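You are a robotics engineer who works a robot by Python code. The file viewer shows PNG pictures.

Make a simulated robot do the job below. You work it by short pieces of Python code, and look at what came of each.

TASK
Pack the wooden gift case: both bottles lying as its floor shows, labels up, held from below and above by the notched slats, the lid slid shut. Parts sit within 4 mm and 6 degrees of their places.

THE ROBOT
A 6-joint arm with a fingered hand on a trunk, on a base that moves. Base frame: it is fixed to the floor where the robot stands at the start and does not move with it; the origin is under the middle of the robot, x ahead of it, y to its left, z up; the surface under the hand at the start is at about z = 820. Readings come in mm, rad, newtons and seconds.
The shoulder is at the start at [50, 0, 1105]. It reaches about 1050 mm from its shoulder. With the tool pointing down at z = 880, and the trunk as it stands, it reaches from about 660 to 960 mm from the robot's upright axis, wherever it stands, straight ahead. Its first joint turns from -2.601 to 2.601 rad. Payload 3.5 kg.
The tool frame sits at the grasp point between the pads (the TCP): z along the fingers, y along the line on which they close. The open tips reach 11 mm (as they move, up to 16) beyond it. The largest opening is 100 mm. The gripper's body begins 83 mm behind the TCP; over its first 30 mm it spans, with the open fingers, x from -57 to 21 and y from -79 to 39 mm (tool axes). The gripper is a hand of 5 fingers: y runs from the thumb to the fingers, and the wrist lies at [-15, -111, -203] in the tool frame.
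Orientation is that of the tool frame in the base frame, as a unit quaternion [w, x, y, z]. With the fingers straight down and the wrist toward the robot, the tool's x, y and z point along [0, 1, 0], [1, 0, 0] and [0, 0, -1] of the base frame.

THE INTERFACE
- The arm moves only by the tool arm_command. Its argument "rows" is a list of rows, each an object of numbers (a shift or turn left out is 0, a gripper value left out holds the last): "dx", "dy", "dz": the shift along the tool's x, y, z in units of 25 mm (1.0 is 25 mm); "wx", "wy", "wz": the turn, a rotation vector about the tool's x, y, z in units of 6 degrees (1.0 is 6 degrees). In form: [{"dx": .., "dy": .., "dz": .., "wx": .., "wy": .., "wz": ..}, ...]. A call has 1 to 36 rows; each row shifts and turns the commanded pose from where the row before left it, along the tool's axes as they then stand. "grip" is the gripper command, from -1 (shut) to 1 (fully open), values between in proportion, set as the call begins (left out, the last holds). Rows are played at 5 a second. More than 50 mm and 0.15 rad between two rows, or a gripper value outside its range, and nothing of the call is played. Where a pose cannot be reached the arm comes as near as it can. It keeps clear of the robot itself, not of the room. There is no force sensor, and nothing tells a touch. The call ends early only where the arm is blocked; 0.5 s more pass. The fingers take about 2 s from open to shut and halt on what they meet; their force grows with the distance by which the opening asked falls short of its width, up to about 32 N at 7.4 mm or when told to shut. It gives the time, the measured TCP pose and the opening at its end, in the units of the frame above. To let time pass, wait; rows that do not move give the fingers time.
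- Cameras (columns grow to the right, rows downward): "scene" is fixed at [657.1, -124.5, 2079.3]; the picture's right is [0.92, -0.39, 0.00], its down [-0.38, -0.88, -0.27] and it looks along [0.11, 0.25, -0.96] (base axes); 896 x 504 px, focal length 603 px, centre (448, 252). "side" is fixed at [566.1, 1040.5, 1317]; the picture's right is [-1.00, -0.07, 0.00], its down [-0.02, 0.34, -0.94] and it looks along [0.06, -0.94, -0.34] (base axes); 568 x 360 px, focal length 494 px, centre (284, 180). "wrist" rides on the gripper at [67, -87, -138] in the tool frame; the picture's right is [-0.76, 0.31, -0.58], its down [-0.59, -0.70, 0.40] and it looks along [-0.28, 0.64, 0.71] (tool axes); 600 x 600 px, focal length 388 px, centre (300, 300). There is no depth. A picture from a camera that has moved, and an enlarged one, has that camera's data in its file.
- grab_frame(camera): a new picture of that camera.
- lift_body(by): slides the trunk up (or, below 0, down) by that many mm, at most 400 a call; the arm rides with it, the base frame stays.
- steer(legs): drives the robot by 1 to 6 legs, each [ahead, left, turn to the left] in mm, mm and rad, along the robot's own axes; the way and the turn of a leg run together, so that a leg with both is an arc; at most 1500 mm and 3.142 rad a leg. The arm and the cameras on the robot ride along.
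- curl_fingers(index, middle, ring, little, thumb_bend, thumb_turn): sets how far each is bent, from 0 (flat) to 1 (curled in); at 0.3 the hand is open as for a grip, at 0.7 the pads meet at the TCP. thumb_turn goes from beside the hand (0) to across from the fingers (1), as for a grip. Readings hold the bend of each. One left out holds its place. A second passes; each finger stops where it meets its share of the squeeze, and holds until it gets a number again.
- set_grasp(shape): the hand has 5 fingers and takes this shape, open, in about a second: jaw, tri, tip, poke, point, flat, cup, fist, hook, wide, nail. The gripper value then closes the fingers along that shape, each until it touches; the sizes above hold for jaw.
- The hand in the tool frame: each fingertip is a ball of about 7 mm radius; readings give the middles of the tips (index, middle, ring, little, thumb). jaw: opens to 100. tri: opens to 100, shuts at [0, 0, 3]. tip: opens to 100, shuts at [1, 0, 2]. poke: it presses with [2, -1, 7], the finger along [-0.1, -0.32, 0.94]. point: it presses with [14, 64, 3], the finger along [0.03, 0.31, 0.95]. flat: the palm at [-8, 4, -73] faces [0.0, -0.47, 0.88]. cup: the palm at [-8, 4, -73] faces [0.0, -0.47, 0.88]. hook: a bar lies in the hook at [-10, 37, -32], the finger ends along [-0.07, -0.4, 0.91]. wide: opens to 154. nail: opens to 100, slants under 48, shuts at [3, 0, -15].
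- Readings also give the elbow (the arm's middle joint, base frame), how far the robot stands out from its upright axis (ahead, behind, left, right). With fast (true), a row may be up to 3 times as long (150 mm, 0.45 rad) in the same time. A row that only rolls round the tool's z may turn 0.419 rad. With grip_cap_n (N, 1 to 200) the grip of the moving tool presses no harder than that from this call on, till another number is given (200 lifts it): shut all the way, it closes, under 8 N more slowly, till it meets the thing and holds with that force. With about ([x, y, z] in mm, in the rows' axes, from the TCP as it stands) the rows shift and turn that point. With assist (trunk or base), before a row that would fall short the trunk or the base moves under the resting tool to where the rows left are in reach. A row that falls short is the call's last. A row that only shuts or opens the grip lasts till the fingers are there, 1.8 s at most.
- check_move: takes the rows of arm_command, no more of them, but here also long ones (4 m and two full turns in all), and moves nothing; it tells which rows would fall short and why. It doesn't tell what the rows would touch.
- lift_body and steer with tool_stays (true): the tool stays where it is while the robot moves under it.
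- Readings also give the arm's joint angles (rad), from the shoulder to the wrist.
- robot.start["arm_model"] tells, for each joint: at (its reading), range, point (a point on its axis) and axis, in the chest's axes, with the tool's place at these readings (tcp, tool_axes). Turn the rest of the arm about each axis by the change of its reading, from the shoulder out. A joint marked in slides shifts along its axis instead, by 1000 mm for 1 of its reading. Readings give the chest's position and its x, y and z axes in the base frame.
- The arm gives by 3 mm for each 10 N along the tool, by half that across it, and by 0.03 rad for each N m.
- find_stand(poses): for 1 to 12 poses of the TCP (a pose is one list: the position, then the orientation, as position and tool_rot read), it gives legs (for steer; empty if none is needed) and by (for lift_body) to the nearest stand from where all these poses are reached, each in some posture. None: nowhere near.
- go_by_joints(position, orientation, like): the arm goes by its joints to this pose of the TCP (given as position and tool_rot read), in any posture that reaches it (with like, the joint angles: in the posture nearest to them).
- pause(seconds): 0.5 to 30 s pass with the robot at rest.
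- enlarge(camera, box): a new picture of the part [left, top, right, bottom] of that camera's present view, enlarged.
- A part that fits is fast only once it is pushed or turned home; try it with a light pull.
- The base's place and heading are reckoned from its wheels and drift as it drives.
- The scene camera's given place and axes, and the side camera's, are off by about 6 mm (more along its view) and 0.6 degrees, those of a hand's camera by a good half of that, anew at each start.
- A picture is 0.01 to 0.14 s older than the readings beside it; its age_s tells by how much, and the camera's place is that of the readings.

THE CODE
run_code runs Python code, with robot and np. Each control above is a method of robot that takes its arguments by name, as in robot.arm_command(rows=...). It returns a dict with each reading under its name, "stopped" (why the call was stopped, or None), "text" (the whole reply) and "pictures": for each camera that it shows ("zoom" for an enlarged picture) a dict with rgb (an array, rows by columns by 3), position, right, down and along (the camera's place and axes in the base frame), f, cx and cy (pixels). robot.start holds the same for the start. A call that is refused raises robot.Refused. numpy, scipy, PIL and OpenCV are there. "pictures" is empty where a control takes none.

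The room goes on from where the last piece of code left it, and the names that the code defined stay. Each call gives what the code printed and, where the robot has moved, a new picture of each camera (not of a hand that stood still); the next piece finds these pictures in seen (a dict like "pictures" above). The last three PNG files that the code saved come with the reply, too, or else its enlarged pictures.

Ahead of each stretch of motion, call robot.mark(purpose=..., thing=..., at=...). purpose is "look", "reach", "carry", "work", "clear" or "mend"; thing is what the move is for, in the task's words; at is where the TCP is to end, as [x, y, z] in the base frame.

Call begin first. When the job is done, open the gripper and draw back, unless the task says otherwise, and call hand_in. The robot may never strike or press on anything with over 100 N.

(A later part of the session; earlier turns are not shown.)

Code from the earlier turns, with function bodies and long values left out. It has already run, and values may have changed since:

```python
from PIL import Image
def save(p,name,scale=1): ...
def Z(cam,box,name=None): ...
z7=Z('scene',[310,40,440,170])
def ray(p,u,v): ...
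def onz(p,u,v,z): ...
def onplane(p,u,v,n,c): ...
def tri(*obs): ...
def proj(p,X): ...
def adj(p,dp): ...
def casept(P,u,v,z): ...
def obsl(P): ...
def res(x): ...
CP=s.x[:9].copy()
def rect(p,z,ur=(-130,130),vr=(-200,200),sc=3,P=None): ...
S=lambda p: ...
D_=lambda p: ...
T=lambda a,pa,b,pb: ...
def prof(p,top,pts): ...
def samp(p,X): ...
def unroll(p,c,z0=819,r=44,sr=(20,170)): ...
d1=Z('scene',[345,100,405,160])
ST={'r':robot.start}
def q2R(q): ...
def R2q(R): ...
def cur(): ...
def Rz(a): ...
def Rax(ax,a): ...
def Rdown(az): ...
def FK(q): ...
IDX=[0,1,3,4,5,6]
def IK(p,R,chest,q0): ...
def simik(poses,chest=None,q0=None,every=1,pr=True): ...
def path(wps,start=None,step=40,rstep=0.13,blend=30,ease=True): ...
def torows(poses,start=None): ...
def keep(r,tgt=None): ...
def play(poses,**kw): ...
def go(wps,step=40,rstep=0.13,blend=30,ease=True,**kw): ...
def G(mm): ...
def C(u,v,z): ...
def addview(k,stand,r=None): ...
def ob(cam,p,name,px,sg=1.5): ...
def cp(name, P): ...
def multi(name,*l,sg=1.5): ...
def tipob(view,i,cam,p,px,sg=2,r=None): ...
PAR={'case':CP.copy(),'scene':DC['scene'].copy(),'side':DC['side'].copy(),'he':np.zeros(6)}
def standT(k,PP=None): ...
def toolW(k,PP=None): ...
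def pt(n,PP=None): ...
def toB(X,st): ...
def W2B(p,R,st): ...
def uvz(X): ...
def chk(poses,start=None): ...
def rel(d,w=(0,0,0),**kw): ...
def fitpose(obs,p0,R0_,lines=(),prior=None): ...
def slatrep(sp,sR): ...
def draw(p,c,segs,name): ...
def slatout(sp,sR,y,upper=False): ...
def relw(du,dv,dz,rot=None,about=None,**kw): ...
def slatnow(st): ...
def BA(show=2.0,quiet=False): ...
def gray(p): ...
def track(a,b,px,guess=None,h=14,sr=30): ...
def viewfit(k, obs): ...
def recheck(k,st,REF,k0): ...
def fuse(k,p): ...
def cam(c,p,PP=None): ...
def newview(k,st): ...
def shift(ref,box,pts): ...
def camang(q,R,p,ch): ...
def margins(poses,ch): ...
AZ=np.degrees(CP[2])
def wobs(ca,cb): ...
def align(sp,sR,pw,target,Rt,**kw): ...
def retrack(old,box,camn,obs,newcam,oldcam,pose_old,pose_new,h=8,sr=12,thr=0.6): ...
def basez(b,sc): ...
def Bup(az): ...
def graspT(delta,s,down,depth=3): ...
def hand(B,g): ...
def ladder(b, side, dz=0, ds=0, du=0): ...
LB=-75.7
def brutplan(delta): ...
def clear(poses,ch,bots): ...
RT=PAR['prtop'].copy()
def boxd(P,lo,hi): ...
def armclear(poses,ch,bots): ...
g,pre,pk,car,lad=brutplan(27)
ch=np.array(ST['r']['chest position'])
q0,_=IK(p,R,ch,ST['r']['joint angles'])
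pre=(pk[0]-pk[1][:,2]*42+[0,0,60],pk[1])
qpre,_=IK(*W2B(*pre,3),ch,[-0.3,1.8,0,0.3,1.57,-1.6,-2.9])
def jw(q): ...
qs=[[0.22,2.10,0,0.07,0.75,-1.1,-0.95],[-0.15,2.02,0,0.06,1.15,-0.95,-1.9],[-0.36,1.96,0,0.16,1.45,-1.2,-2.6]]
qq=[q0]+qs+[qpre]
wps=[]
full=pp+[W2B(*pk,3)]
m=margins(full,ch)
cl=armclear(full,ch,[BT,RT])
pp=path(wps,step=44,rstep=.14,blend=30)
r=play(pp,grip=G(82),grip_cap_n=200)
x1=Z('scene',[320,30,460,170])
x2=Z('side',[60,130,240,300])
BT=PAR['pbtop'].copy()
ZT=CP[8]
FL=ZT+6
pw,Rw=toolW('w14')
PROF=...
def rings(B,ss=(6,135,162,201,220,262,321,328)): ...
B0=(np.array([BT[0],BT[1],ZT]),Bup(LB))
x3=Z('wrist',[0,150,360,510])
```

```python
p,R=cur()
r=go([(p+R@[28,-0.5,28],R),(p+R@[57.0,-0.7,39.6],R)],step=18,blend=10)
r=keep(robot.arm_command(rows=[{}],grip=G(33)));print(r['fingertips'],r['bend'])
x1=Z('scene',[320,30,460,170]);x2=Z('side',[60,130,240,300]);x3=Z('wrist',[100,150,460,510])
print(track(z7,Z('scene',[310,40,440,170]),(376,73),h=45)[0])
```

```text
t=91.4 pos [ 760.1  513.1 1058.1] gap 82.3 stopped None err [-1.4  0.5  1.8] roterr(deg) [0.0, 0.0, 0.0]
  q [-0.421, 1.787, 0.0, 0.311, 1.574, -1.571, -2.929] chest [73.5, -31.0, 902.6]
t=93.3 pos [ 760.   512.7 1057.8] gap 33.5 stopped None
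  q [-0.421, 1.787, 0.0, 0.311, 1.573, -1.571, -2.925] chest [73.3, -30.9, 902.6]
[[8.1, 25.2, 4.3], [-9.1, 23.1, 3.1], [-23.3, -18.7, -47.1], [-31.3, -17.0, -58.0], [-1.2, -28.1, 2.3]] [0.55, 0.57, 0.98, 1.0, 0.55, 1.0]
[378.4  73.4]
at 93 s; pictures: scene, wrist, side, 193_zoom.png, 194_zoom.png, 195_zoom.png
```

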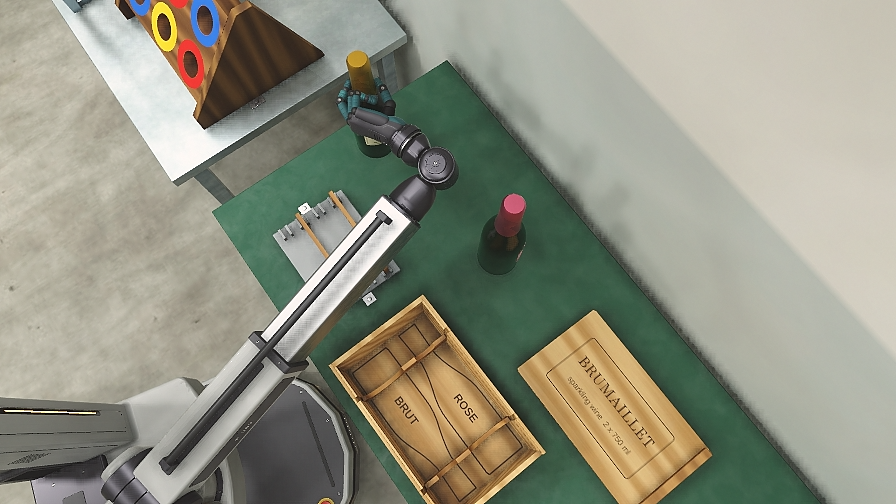

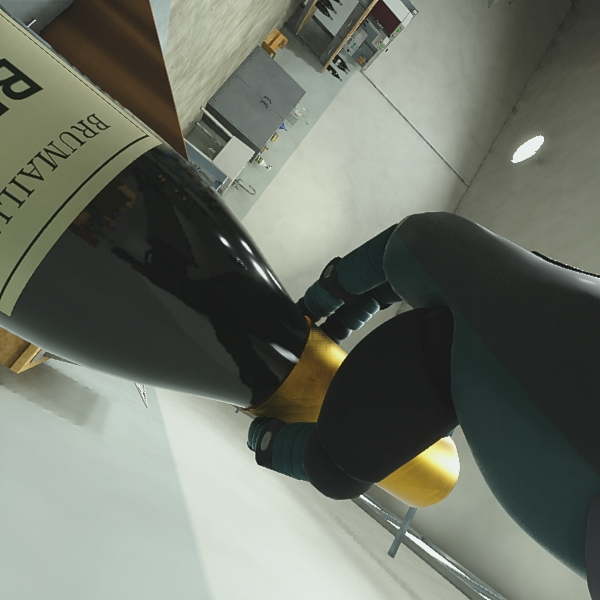

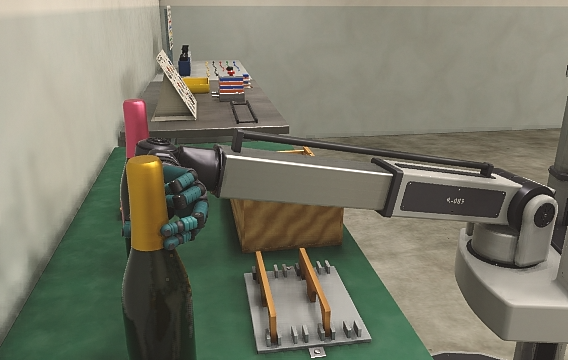

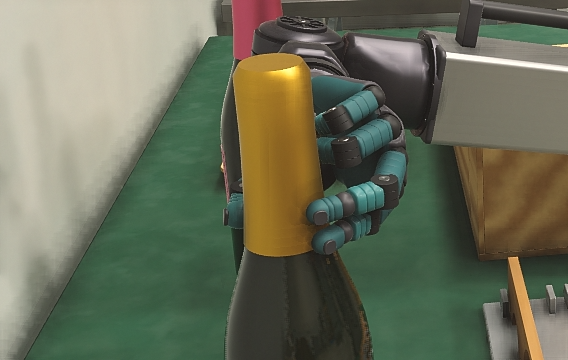

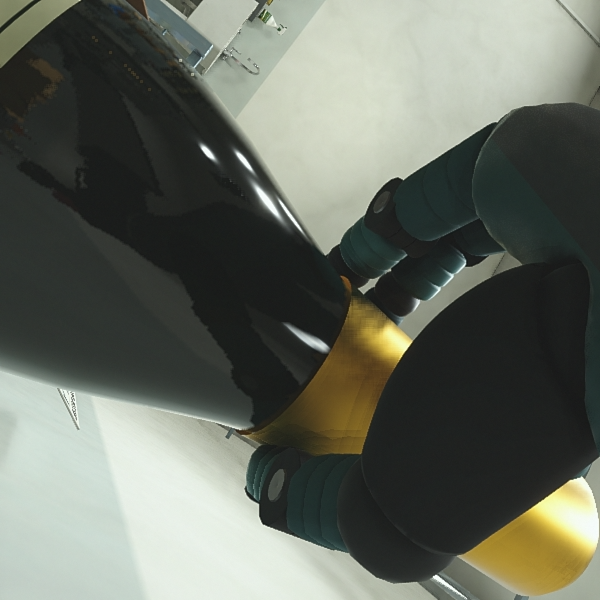

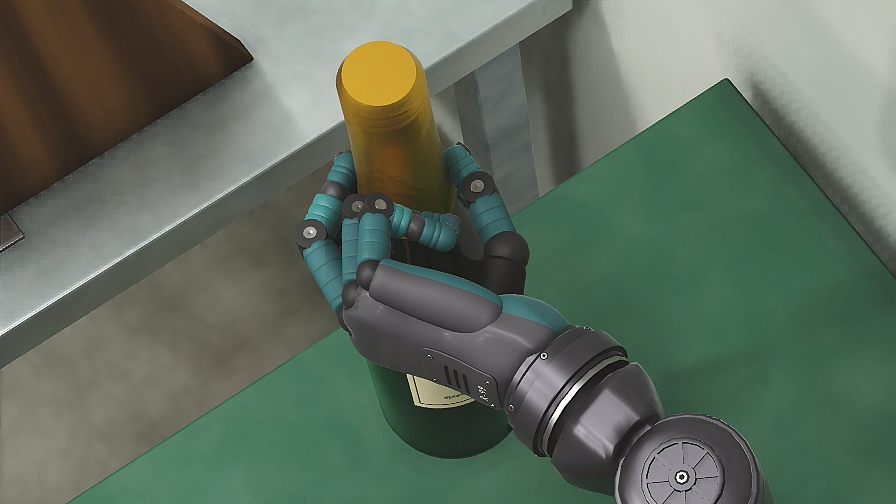

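```python
r=keep(robot.arm_command(rows=[{}],grip=G(17)));print(r['fingertips'],r['bend'])
newview('w15',3)
x4=Z('scene',[310,40,440,170]);x5=Z('side',[60,130,240,300]);x6=Z('wrist',[100,150,460,510])
print(track(z7,x4,(376,73),h=45)[0])
```

```text
t=94.0 pos [ 760.2  512.4 1057.3] gap 30.3 stopped None
  q [-0.421, 1.787, 0.0, 0.311, 1.574, -1.571, -2.927] chest [73.4, -30.9, 902.5]
[[8.9, 23.6, 3.7], [-12.3, 21.8, 4.4], [-23.3, -20.0, -53.7], [-32.3, -17.0, -62.3], [-1.5, -29.3, 3.3]] [0.56, 0.58, 1.0, 1.0, 0.55, 1.0]
[381.2  73.8]
at 94 s; pictures: scene, wrist, side, 199_zoom.png, 200_zoom.png, 201_zoom.png
```

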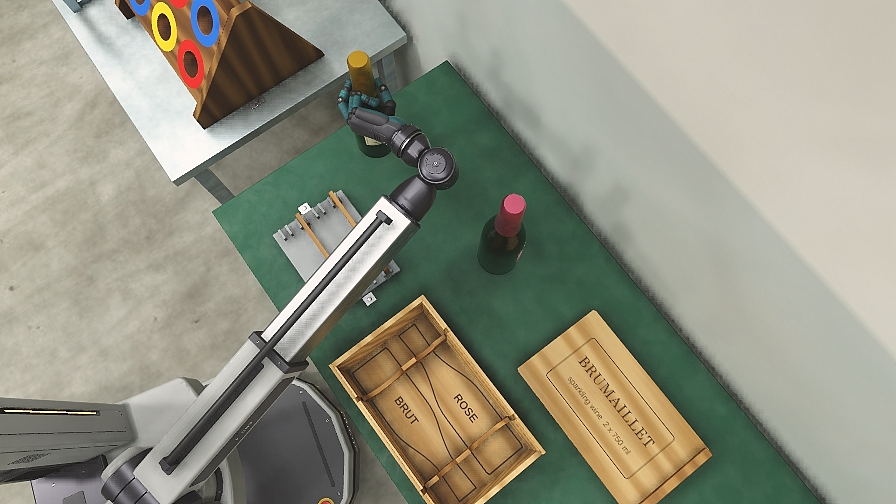

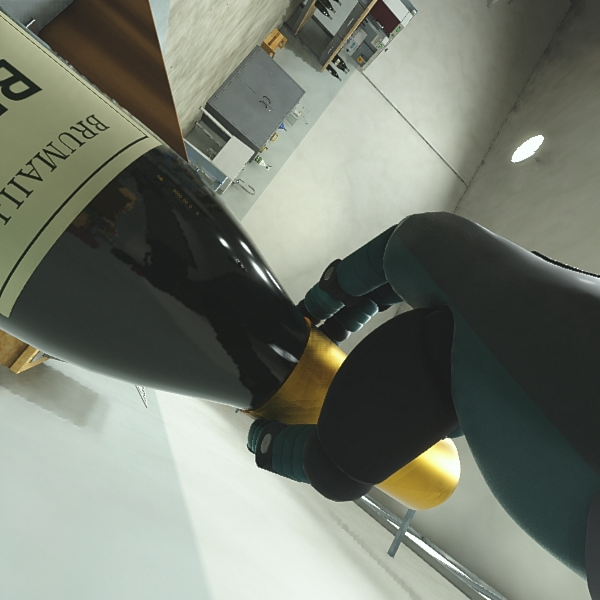

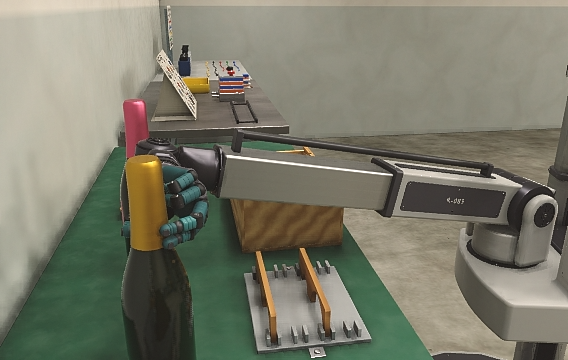

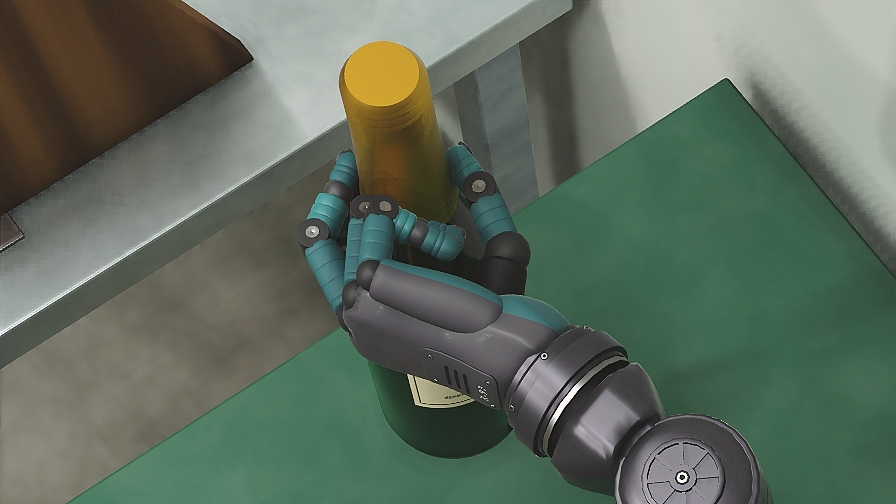

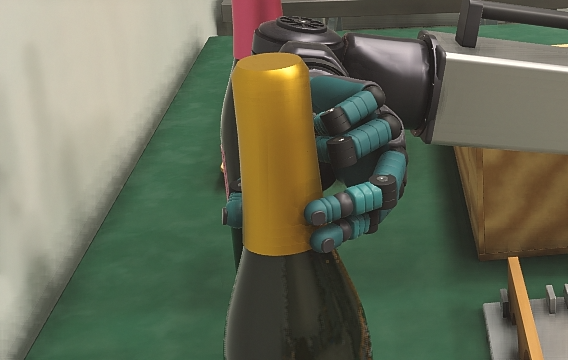

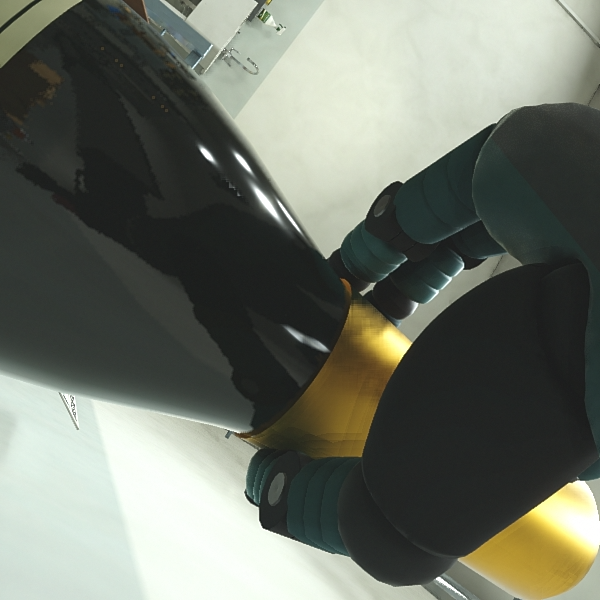

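```python
robot.mark(purpose='carry',thing='Brut bottle',at=toB(lad[-1][0],3).tolist())
p,R=cur();r=go([(p+[0,0,20],R)],step=6);print(r['fingertips'])
x7=Z('wrist',[100,150,460,510]);x8=Z('side',[60,130,240,300]);x9=Z('scene',[310,40,440,170])
print(track(x6,x7,(348,284),h=10,sr=30),track(x6,x7,(240,433),h=10,sr=30),track(x5,x8,(272,62),(272,12),h=12,sr=30))
```

```text
t=96.1 pos [ 761.6  513.  1076.6] gap 27.1 stopped None err [ 1.4  0.6 -0.7] roterr(deg) [-0.11, 0.01, -0.11]
  q [-0.421, 1.812, 0.0, 0.314, 1.573, -1.571, -2.902] chest [73.8, -31.4, 902.3]
[[6.3, 17.9, 3.9], [-6.1, 15.6, 2.0], [-22.7, -18.9, -54.9], [-32.1, -16.7, -62.9], [1.3, -27.0, 1.9]]
(array([349.7, 286.3]), 0.5133152008056641) (array([215.1, 416.9]), 0.9246341586112976) (array([266.9,  37.8]), 0.8544621467590332)
at 96 s; pictures: scene, wrist, side, 204_zoom.png, 205_zoom.png, 206_zoom.png
```

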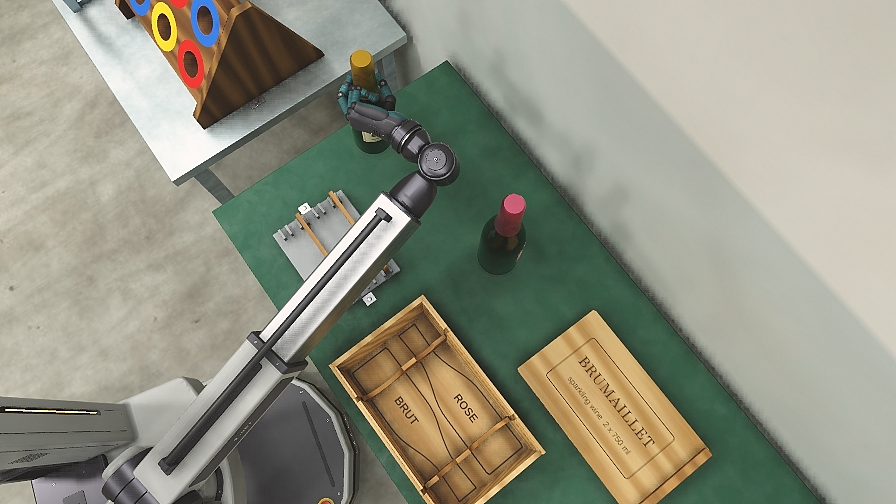

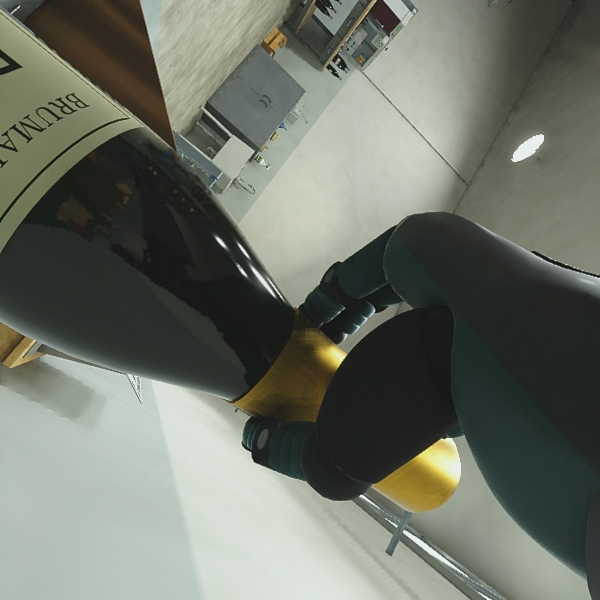

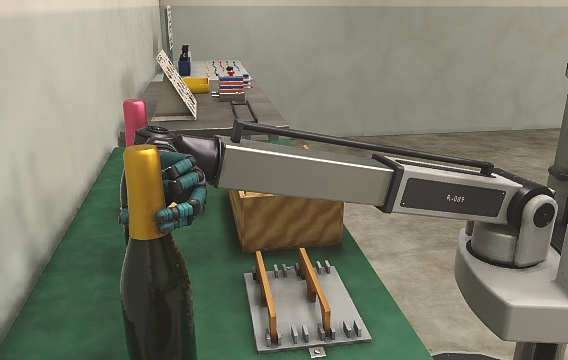

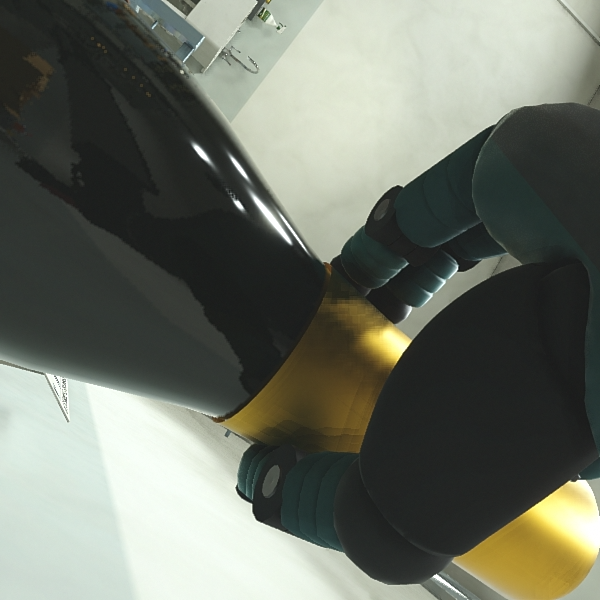

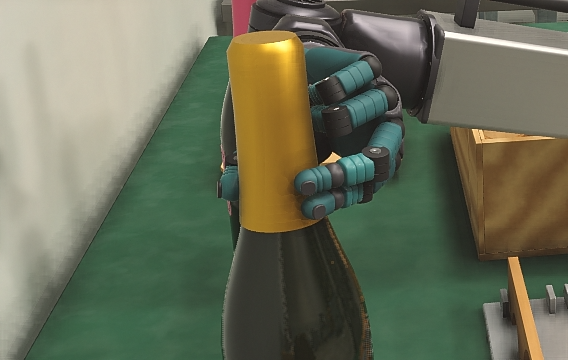

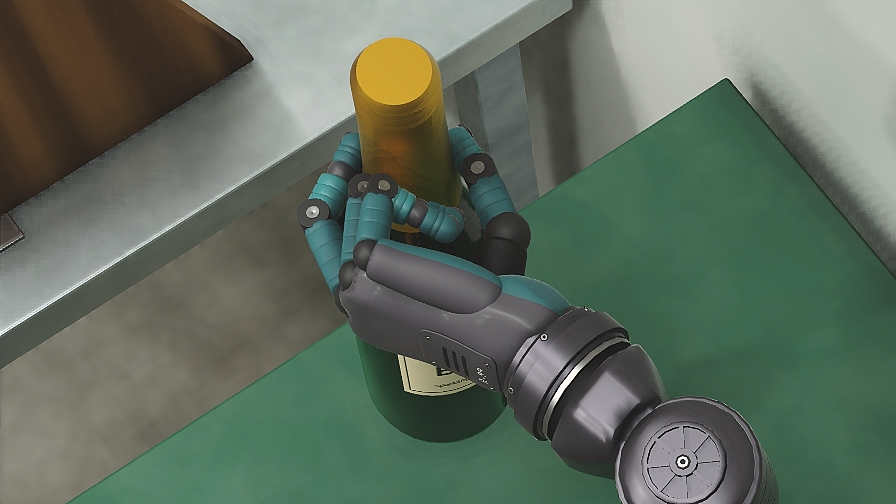

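```python
r=keep(robot.pause(seconds=1.0));print(r['fingertips'])
newview('w16',3)
y1=Z('wrist',[0,0,360,440]);y2=Z('side',[60,130,240,300]);y3=Z('scene',[310,40,440,170])
print(track(x8,y2,(266,38),h=14,sr=15),track(x9,y3,(393,72),h=45,sr=15),track(x9,y3,(440,441),h=20,sr=15))
```

```text
t=97.1 pos [ 761.2  512.5 1077.8] gap 24.1 stopped None
  q [-0.419, 1.812, 0.0, 0.314, 1.576, -1.571, -2.906] chest [73.8, -31.5, 902.3]
[[2.6, 15.4, 3.0], [-6.0, 12.5, 2.2], [-22.7, -18.9, -54.9], [-32.1, -16.7, -62.9], [3.6, -27.5, 2.6]]
(array([271.3,  48.7]), 0.9765774011611938) (array([401.7,  57. ]), 0.46781232953071594) (array([436.2, 456. ]), 0.9965465068817139)
at 97 s; pictures: scene, wrist, side, 210_zoom.png, 211_zoom.png, 212_zoom.png
```

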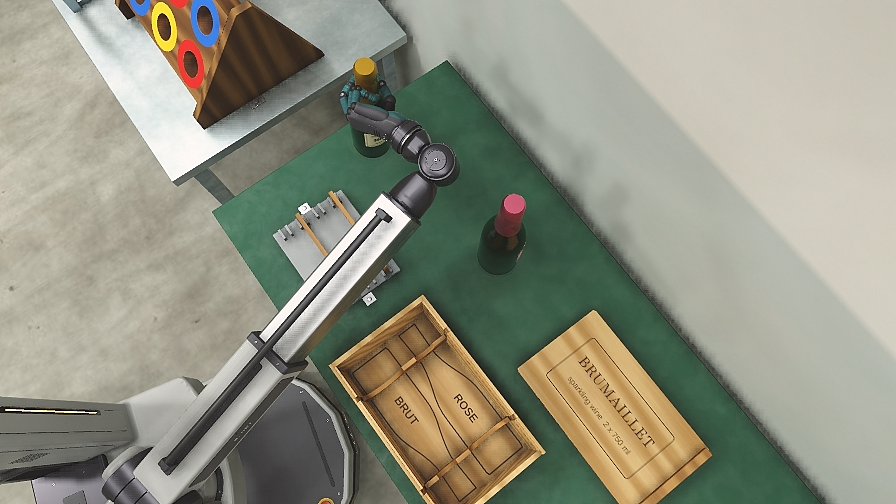

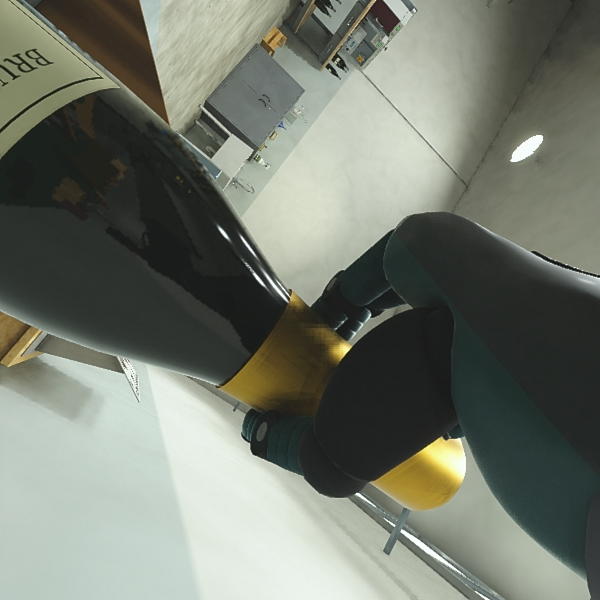

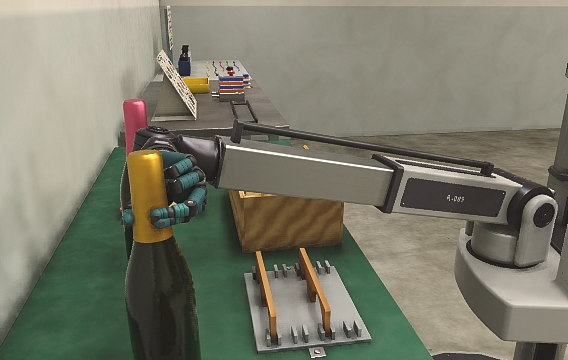

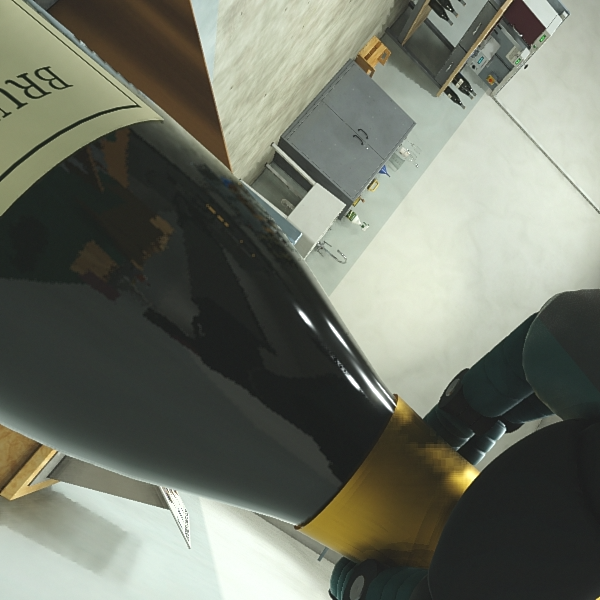

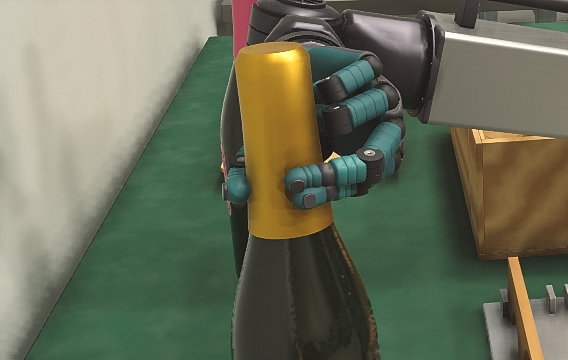

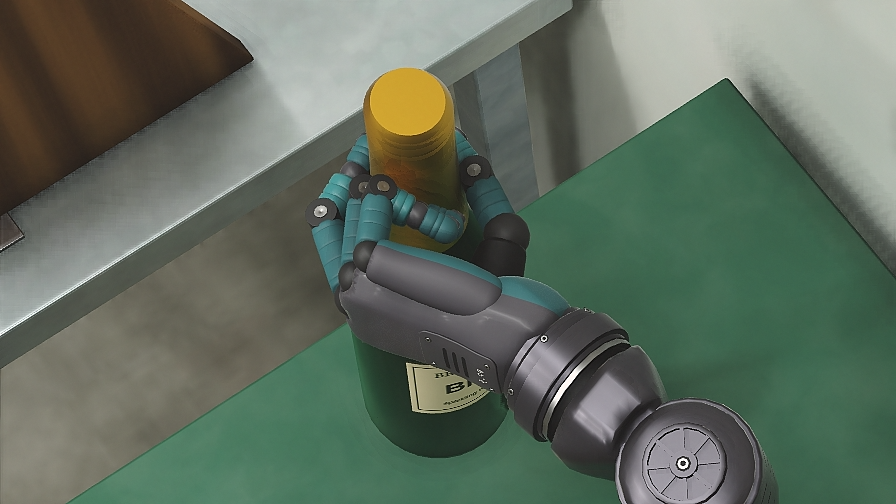

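```python
y4=Z('side',[105,270,215,360]);y5=Z('scene',[340,100,410,170])
def LP(a,s,r=44.3): return (r*np.cos(np.radians(a)),r*np.sin(np.radians(a)),s)
cs,cc,cw=cam('side',y2),cam('scene',y3),cam('w16',y1)
top,e=tri((cc,408,101),(cs,270,48));print('top',top,e)
# original label corner in the bottle frame
for px in((400,351),(414,404)):
    o,d=ray(cam('scene',z7),*px);w=o[:2]-BT[:2];a=d[:2]@d[:2];b=w@d[:2];t=(-b-np.sqrt(b*b-a*(w@w-44.3**2)))/a;X=o+t*d
    print(np.degrees(np.arctan2(*(X[:2]-BT[:2])[::-1]))-LB,X[2]-ZT)
obs=[(cc,(408,101),(0,0,328)),(cs,(270,48),(0,0,328)),(cc,(406,364),LP(-55,138)),(cc,(413,410),LP(-55,73)),(cw,(164,121),LP(-55,138))]
Bp=fitpose(obs,np.array([BT[0],BT[1],ZT]),Bup(LB));print(Bp[0],np.round(Bp[1],3).tolist())
draw(y3,cc,rings(Bp),'a.png');draw(y1,cw,rings(Bp,(138,162,182,201,225)),'b.png');draw(y2,cs,rings(Bp,(162,201,225,321,328)),'c.png')
```

```text
top [ 769.9  487.4 1151.6] [0.1, 0.1]
-54.15838461413806 138.37590154552493
-55.005565126765745 74.69282694046058
res [-0.2 -0.8 -0.3 -2.7 -0.6 -2.2 -0.2  0.5 -0.8 -1.3]
sd mm [4.47, 3.34, 0.71] deg [0.72, 0.6, 4.92]
[755.8 510.1 826.1] [[0.281, 0.959, 0.043], [-0.956, 0.284, -0.07], [-0.08, -0.021, 0.997]]
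at 97 s; pictures: a.png, b.png, c.png
```

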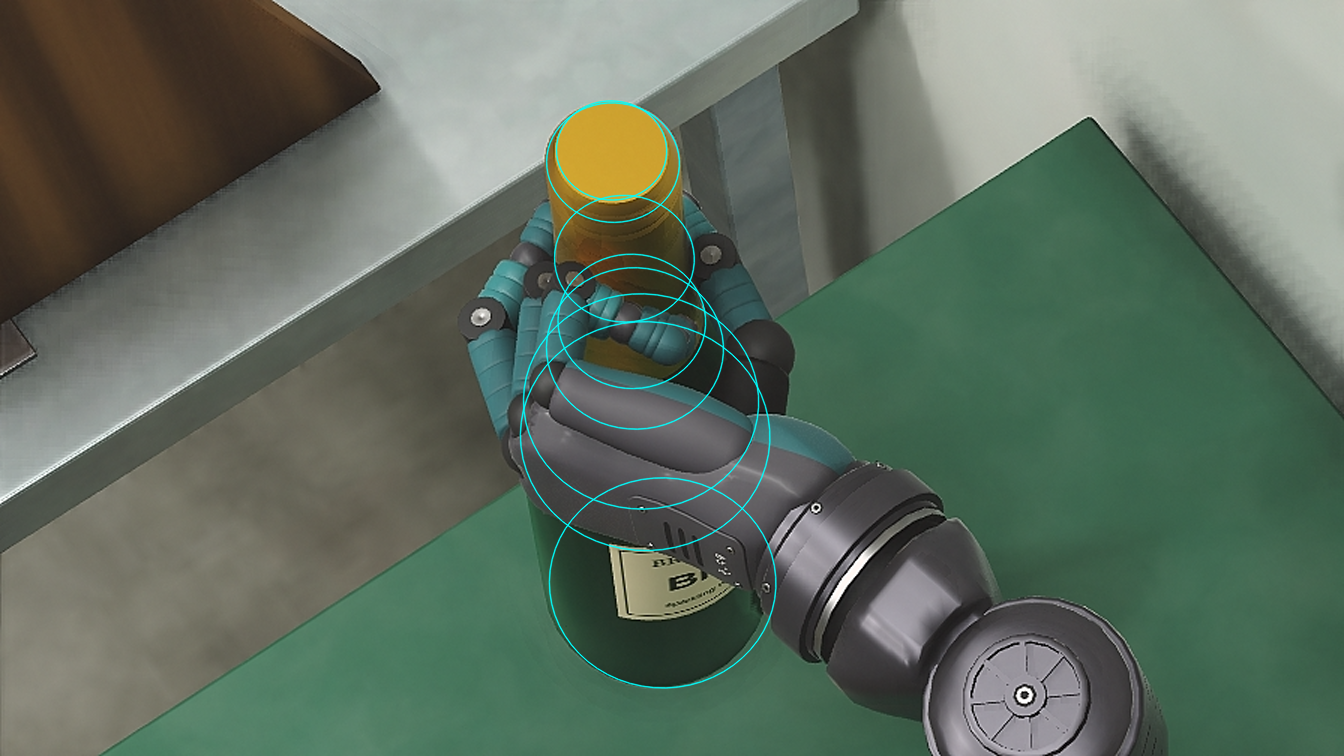

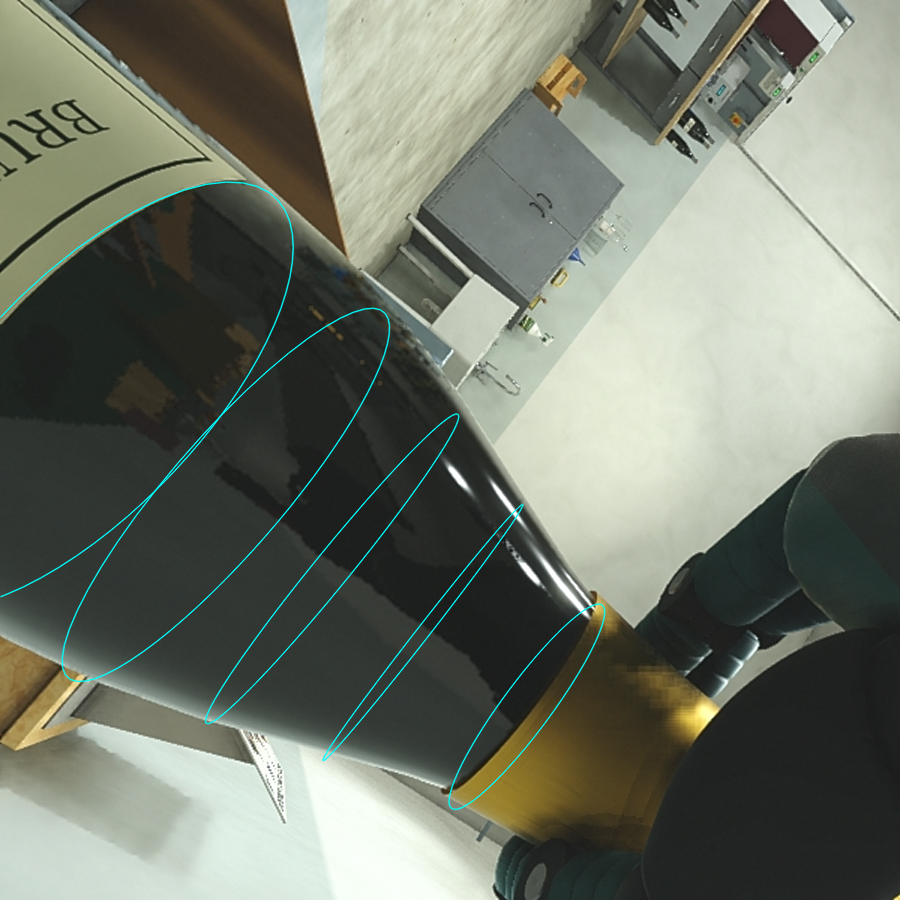

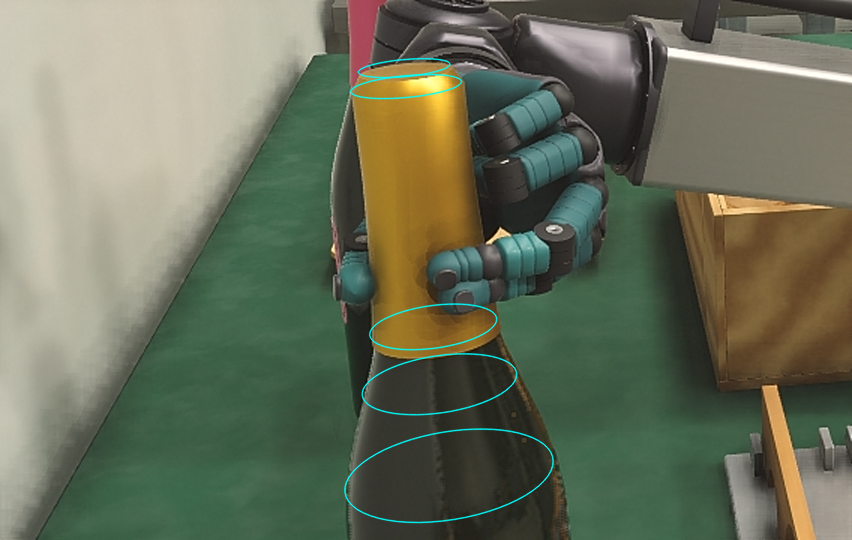

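```python
robot.mark(purpose='mend',thing='Brut bottle',at=[753,512,1103])
p,R=cur();r=go([(p+[-12.5,16,-4],R)],step=5);print(r['fingertips'])
r=keep(robot.arm_command(rows=[{}],grip=G(62)));print(r['fingertips'])
r=keep(robot.pause(seconds=0.5))
newview('w17',3)
y1=Z('wrist',[0,0,360,440]);y2=Z('side',[60,130,240,300]);y3=Z('scene',[310,40,440,170])
```

```text
t=98.8 pos [ 748.8  528.7 1075.6] gap 23.4 stopped None err [0.1 0.2 1.8] roterr(deg) [-0.11, 0.53, 0.06]
  q [-0.445, 1.81, 0.0, 0.309, 1.574, -1.545, -2.896] chest [74.0, -30.2, 903.0]
[[6.6, 15.5, 3.5], [-7.5, 12.0, 2.9], [-22.7, -19.1, -56.6], [-32.1, -16.7, -62.9], [2.4, -27.0, 2.1]]
t=100.5 pos [ 747.5  526.2 1073.6] gap 61.7 stopped None
  q [-0.445, 1.808, 0.0, 0.309, 1.569, -1.548, -2.906] chest [74.0, -31.8, 902.8]
[[9.7, 37.6, 4.1], [-8.8, 37.1, 3.0], [-24.5, -17.6, -42.2], [-33.1, -16.0, -50.3], [0.0, -38.3, 2.5]]
t=101.0 pos [ 747.5  526.6 1073.5] gap 61.4 stopped None
  q [-0.445, 1.808, 0.0, 0.309, 1.569, -1.548, -2.906] chest [74.0, -31.7, 902.8]
at 101 s; pictures: scene, wrist, side, 220_zoom.png, 221_zoom.png, 222_zoom.png
```

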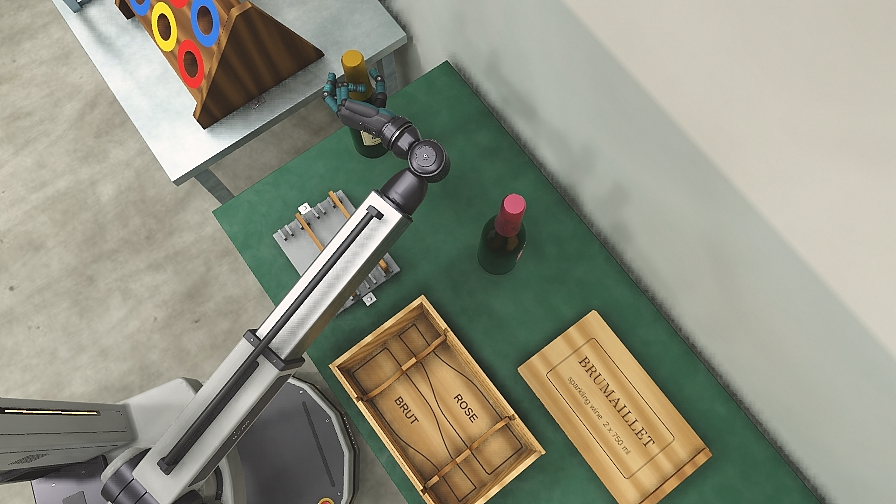

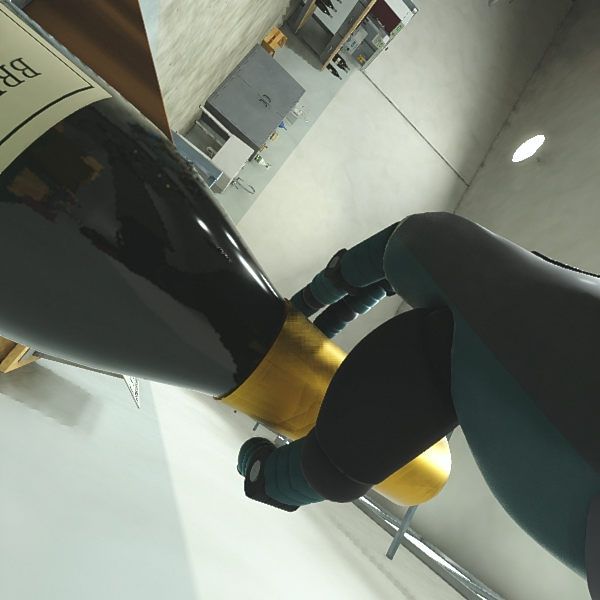

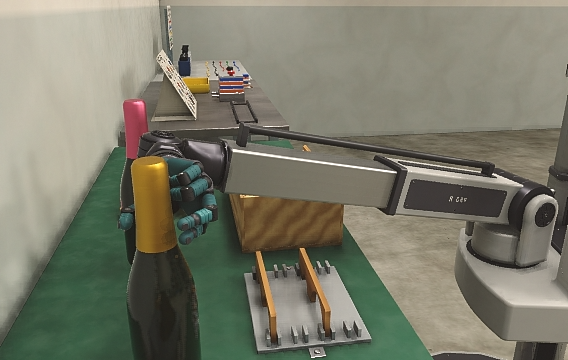

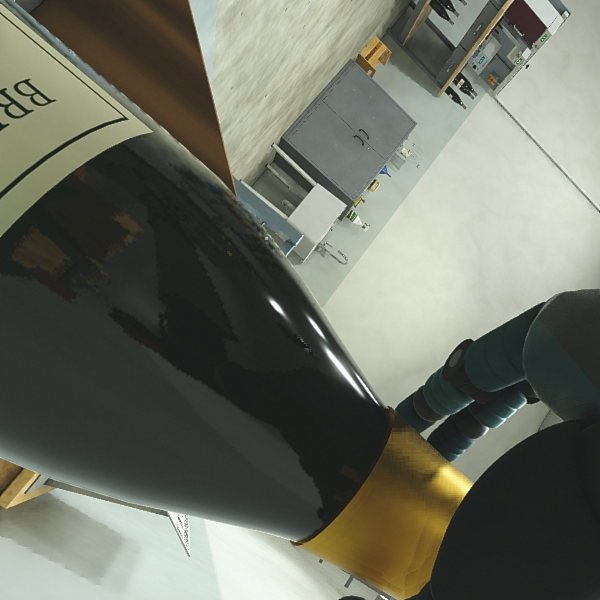

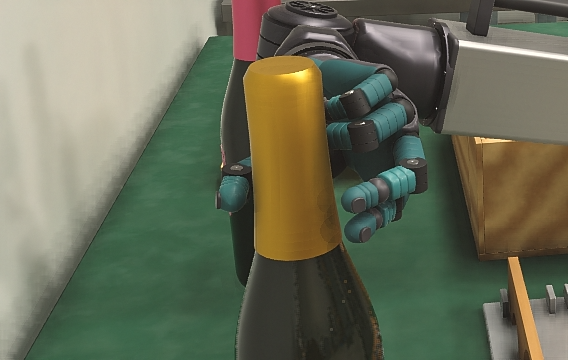

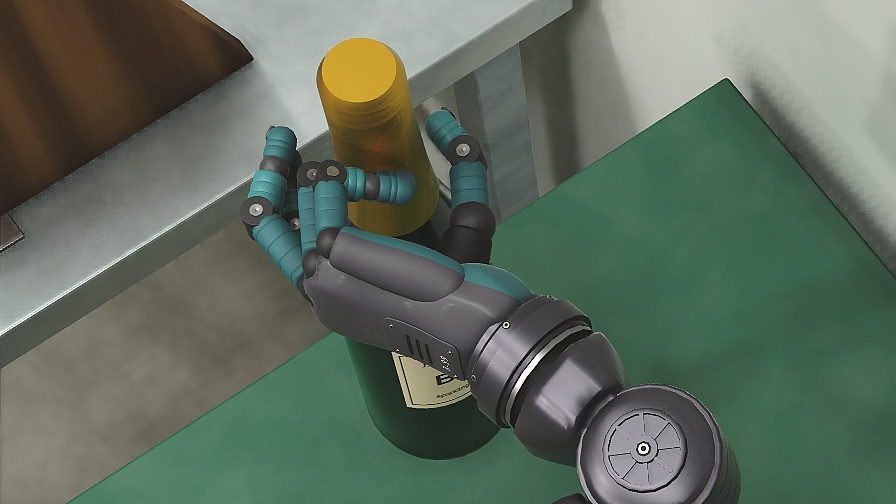

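```python
cs,cc,cw=cam('side',y2),cam('scene',y3),cam('w17',y1)
top,e=tri((cc,359,70),(cs,281,65));print('top',top,e)
pw,Rw=toolW('w17')
for n,a,b in(('little pin',(332,171),(337,100)),('ring pin',(311,174),(340,126)),('mid pin',(256,209),(412,163)),('little mcp',(331,243),(383,80)),('thumb pin',(463,149),(234,168))):
    X,e=tri((cc,*a),(cs,*b));print(n,Rw.T@(X-pw),e)
print('neck in tool',Rw.T@(np.array([top[0],top[1],pw[2]])-pw))
def labaz(c,px,ctr):
    o,d=ray(c,*px);w=o[:2]-ctr[:2];a=d[:2]@d[:2];b=w@d[:2];t=(-b-np.sqrt(b*b-a*(w@w-44.3**2)))/a;X=o+t*d
    return np.degrees(np.arctan2(*(X[:2]-ctr[:2])[::-1])),X[2]-ZT
print(labaz(cc,(392,351),top),labaz(cc,(407,408),top),labaz(cw,(152,132),top))
print('before',labaz(cam('scene',z7),(400,351),BT),labaz(cam('scene',z7),(414,404),BT))
Image.fromarray(np.vstack([unroll(cam('scene',d1),BT[:2],ZT,44.3),unroll(cam('scene',Z('scene',[340,100,400,160])),top[:2],ZT,44.3),unroll(cam('w17',seen['wrist']),top[:2],ZT,44.3)])).save('u.png')
```

```text
top [ 755.5  512.4 1149.7] [0.1, 0.1]
little pin [-48.2   9.2 -40.7] [3.0, 3.0]
ring pin [-36.3  17.7 -31.7] [5.5, 5.5]
mid pin [-17.   52.5 -36.4] [0.1, 0.1]
little mcp [-49.2  16.6 -79.3] [0.8, 0.8]
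thumb pin [ -9.  -49.8 -17.2] [0.5, 0.5]
neck in tool [ -0.   -9.6 -11.3]
(np.float64(-125.05847004083363), np.float64(137.74674150445514)) (np.float64(-126.29579088736882), np.float64(68.96564089691663)) (np.float64(-131.4585572643573), np.float64(138.10988912310995))
before (np.float64(-129.85838461413806), np.float64(138.37590154552493)) (np.float64(-130.70556512676575), np.float64(74.69282694046058))
at 101 s; pictures: u.png
```

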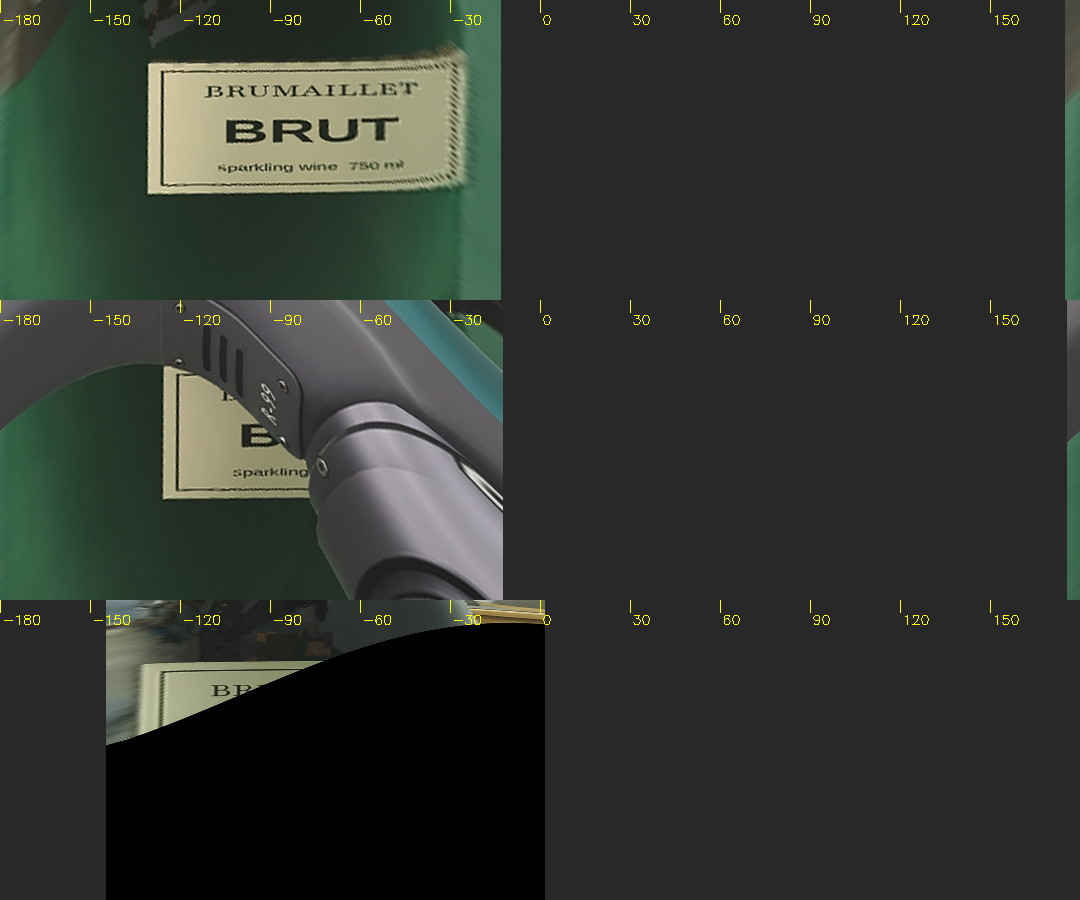

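```python
def graspT(delta,s,down,depth=0,sig=0):
    d=np.radians(delta);tx=np.array([0,0,-1. if down else 1.]);tz=np.array([-np.cos(d),np.sin(d),0])
    R=np.array([tx,np.cross(tz,tx),tz]).T
    Q=R@Rax([0,1,0],sig)
    if sig and Q[2,2]*sig<0: Q=R@Rax([0,1,0],-sig)   # sig>0: tool z has a part toward the cork
    return np.array([0,0,s])-Q@[0,-1.5,depth],Q
BC=np.array([753.5,509.5,ZT]);LB=-72.5
def brutcarry(g,B0):
    zc=968;az=np.degrees(np.arctan2(B0[1][1,0],B0[1][0,0]));d=(AZ+90-360-az)
    car=[hand((B0[0]+[0,0,70],B0[1]),g),hand((C(220,480,zc-15),Bup(az+d*.22)),g),hand((C(185,360,zc),Bup(az+d*.5)),g),hand((C(90,220,zc),Bup(az+d*.75)),g),hand(ladder(90,-1,dz=zc-FL-28),g)]
    return car
ch=np.array(ST['r']['chest position'])
for sig in(0,15):
    g=graspT(28,290,True,1.5,sig);B0=(BC,Bup(LB));pk=hand(B0,g);car=brutcarry(g,B0);lad=[hand(ladder(b,-1),g) for b in range(90,-1,-10)]
    P=path([W2B(*x,3) for x in [pk]+car+lad],blend=0,ease=False,step=60,rstep=.2)
    Q=simik(P,ch,pr=False);m=margins(P,ch);print(sig,Q.min(0)[IDX].round(2).tolist(),Q.max(0)[IDX].round(2).tolist(),m.min(0),m.max(0),Q[0].round(2).tolist(),Q[1].round(2).tolist())
    print(armclear(P,ch,[RT]).min(0))
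```

```text
0 [-0.69, 1.87, 0.06, -1.68, -1.8, -2.84] [0.38, 2.25, 0.34, 1.58, -0.65, -0.5] [542.8  37.2  44.3  17.4] [818.6 103.1  94.9  38.9] [-0.43, 1.87, 0.0, 0.33, 1.58, -1.6, -2.84] [-0.43, 1.94, 0.0, 0.34, 1.58, -1.58, -2.77]
[ 26.4 123.6 123.4   0.   90.5]
15 [-0.68, 1.79, 0.04, -1.84, -1.68, -3.04] [0.3, 2.18, 0.32, 1.78, -0.37, -0.59] [517.8  21.   44.8  12.7] [799.2  96.5 113.7  34.6] [-0.44, 1.79, 0.0, 0.31, 1.73, -1.56, -3.04] [-0.44, 1.83, 0.0, 0.32, 1.78, -1.56, -3.03]
[22.9 98.8 85.7  0.  92. ]
at 101 s; pictures: none, as the robot has not moved
```

```python
g=graspT(28,290,True,1.5,10);pk=hand((BC,Bup(LB)),g)
pp=path([W2B(*pk,3)],step=15,rstep=.06)
car=brutcarry(g,(BC,Bup(LB)));lad=[hand(ladder(b,-1),g) for b in range(90,-1,-10)]
t=chk(pp+path([W2B(*x,3) for x in car+lad],start=pp[-1],blend=0,ease=False,step=90,rstep=.25))
if 'every row' in t['text']:
    r=play(pp,grip=G(66));print(r['fingertips'])
    newview('w18',3)
    y1=Z('wrist',[0,100,500,600]);y2=Z('side',[60,110,240,280]);y3=Z('scene',[310,40,440,170])
```

```text
check: every row is in reach
fingertips at the last pose, as now bent (base frame): [[673.0, -210.0, 859.0], [678.0, -226.0, 863.0], [655.0, -240.0, 928.0], [662.0, -245.0, 937.0], [610.0, -235.0, 897.0]]
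t=102.9 pos [ 752.6  511.6 1109.9] gap 65.2 stopped None err [ 1.7  1.9 -1.2] roterr(deg) [-0.55, 0.13, 0.15]
  q [-0.422, 1.81, 0.0, 0.318, 1.712, -1.585, -2.998] chest [74.1, -31.5, 902.8]
[[9.5, 40.4, 4.1], [-8.4, 39.8, 2.5], [-23.6, -17.0, -40.5], [-33.0, -16.2, -49.0], [0.2, -41.4, 2.9]]
at 103 s; pictures: scene, wrist, side, 228_zoom.png, 229_zoom.png, 230_zoom.png
```

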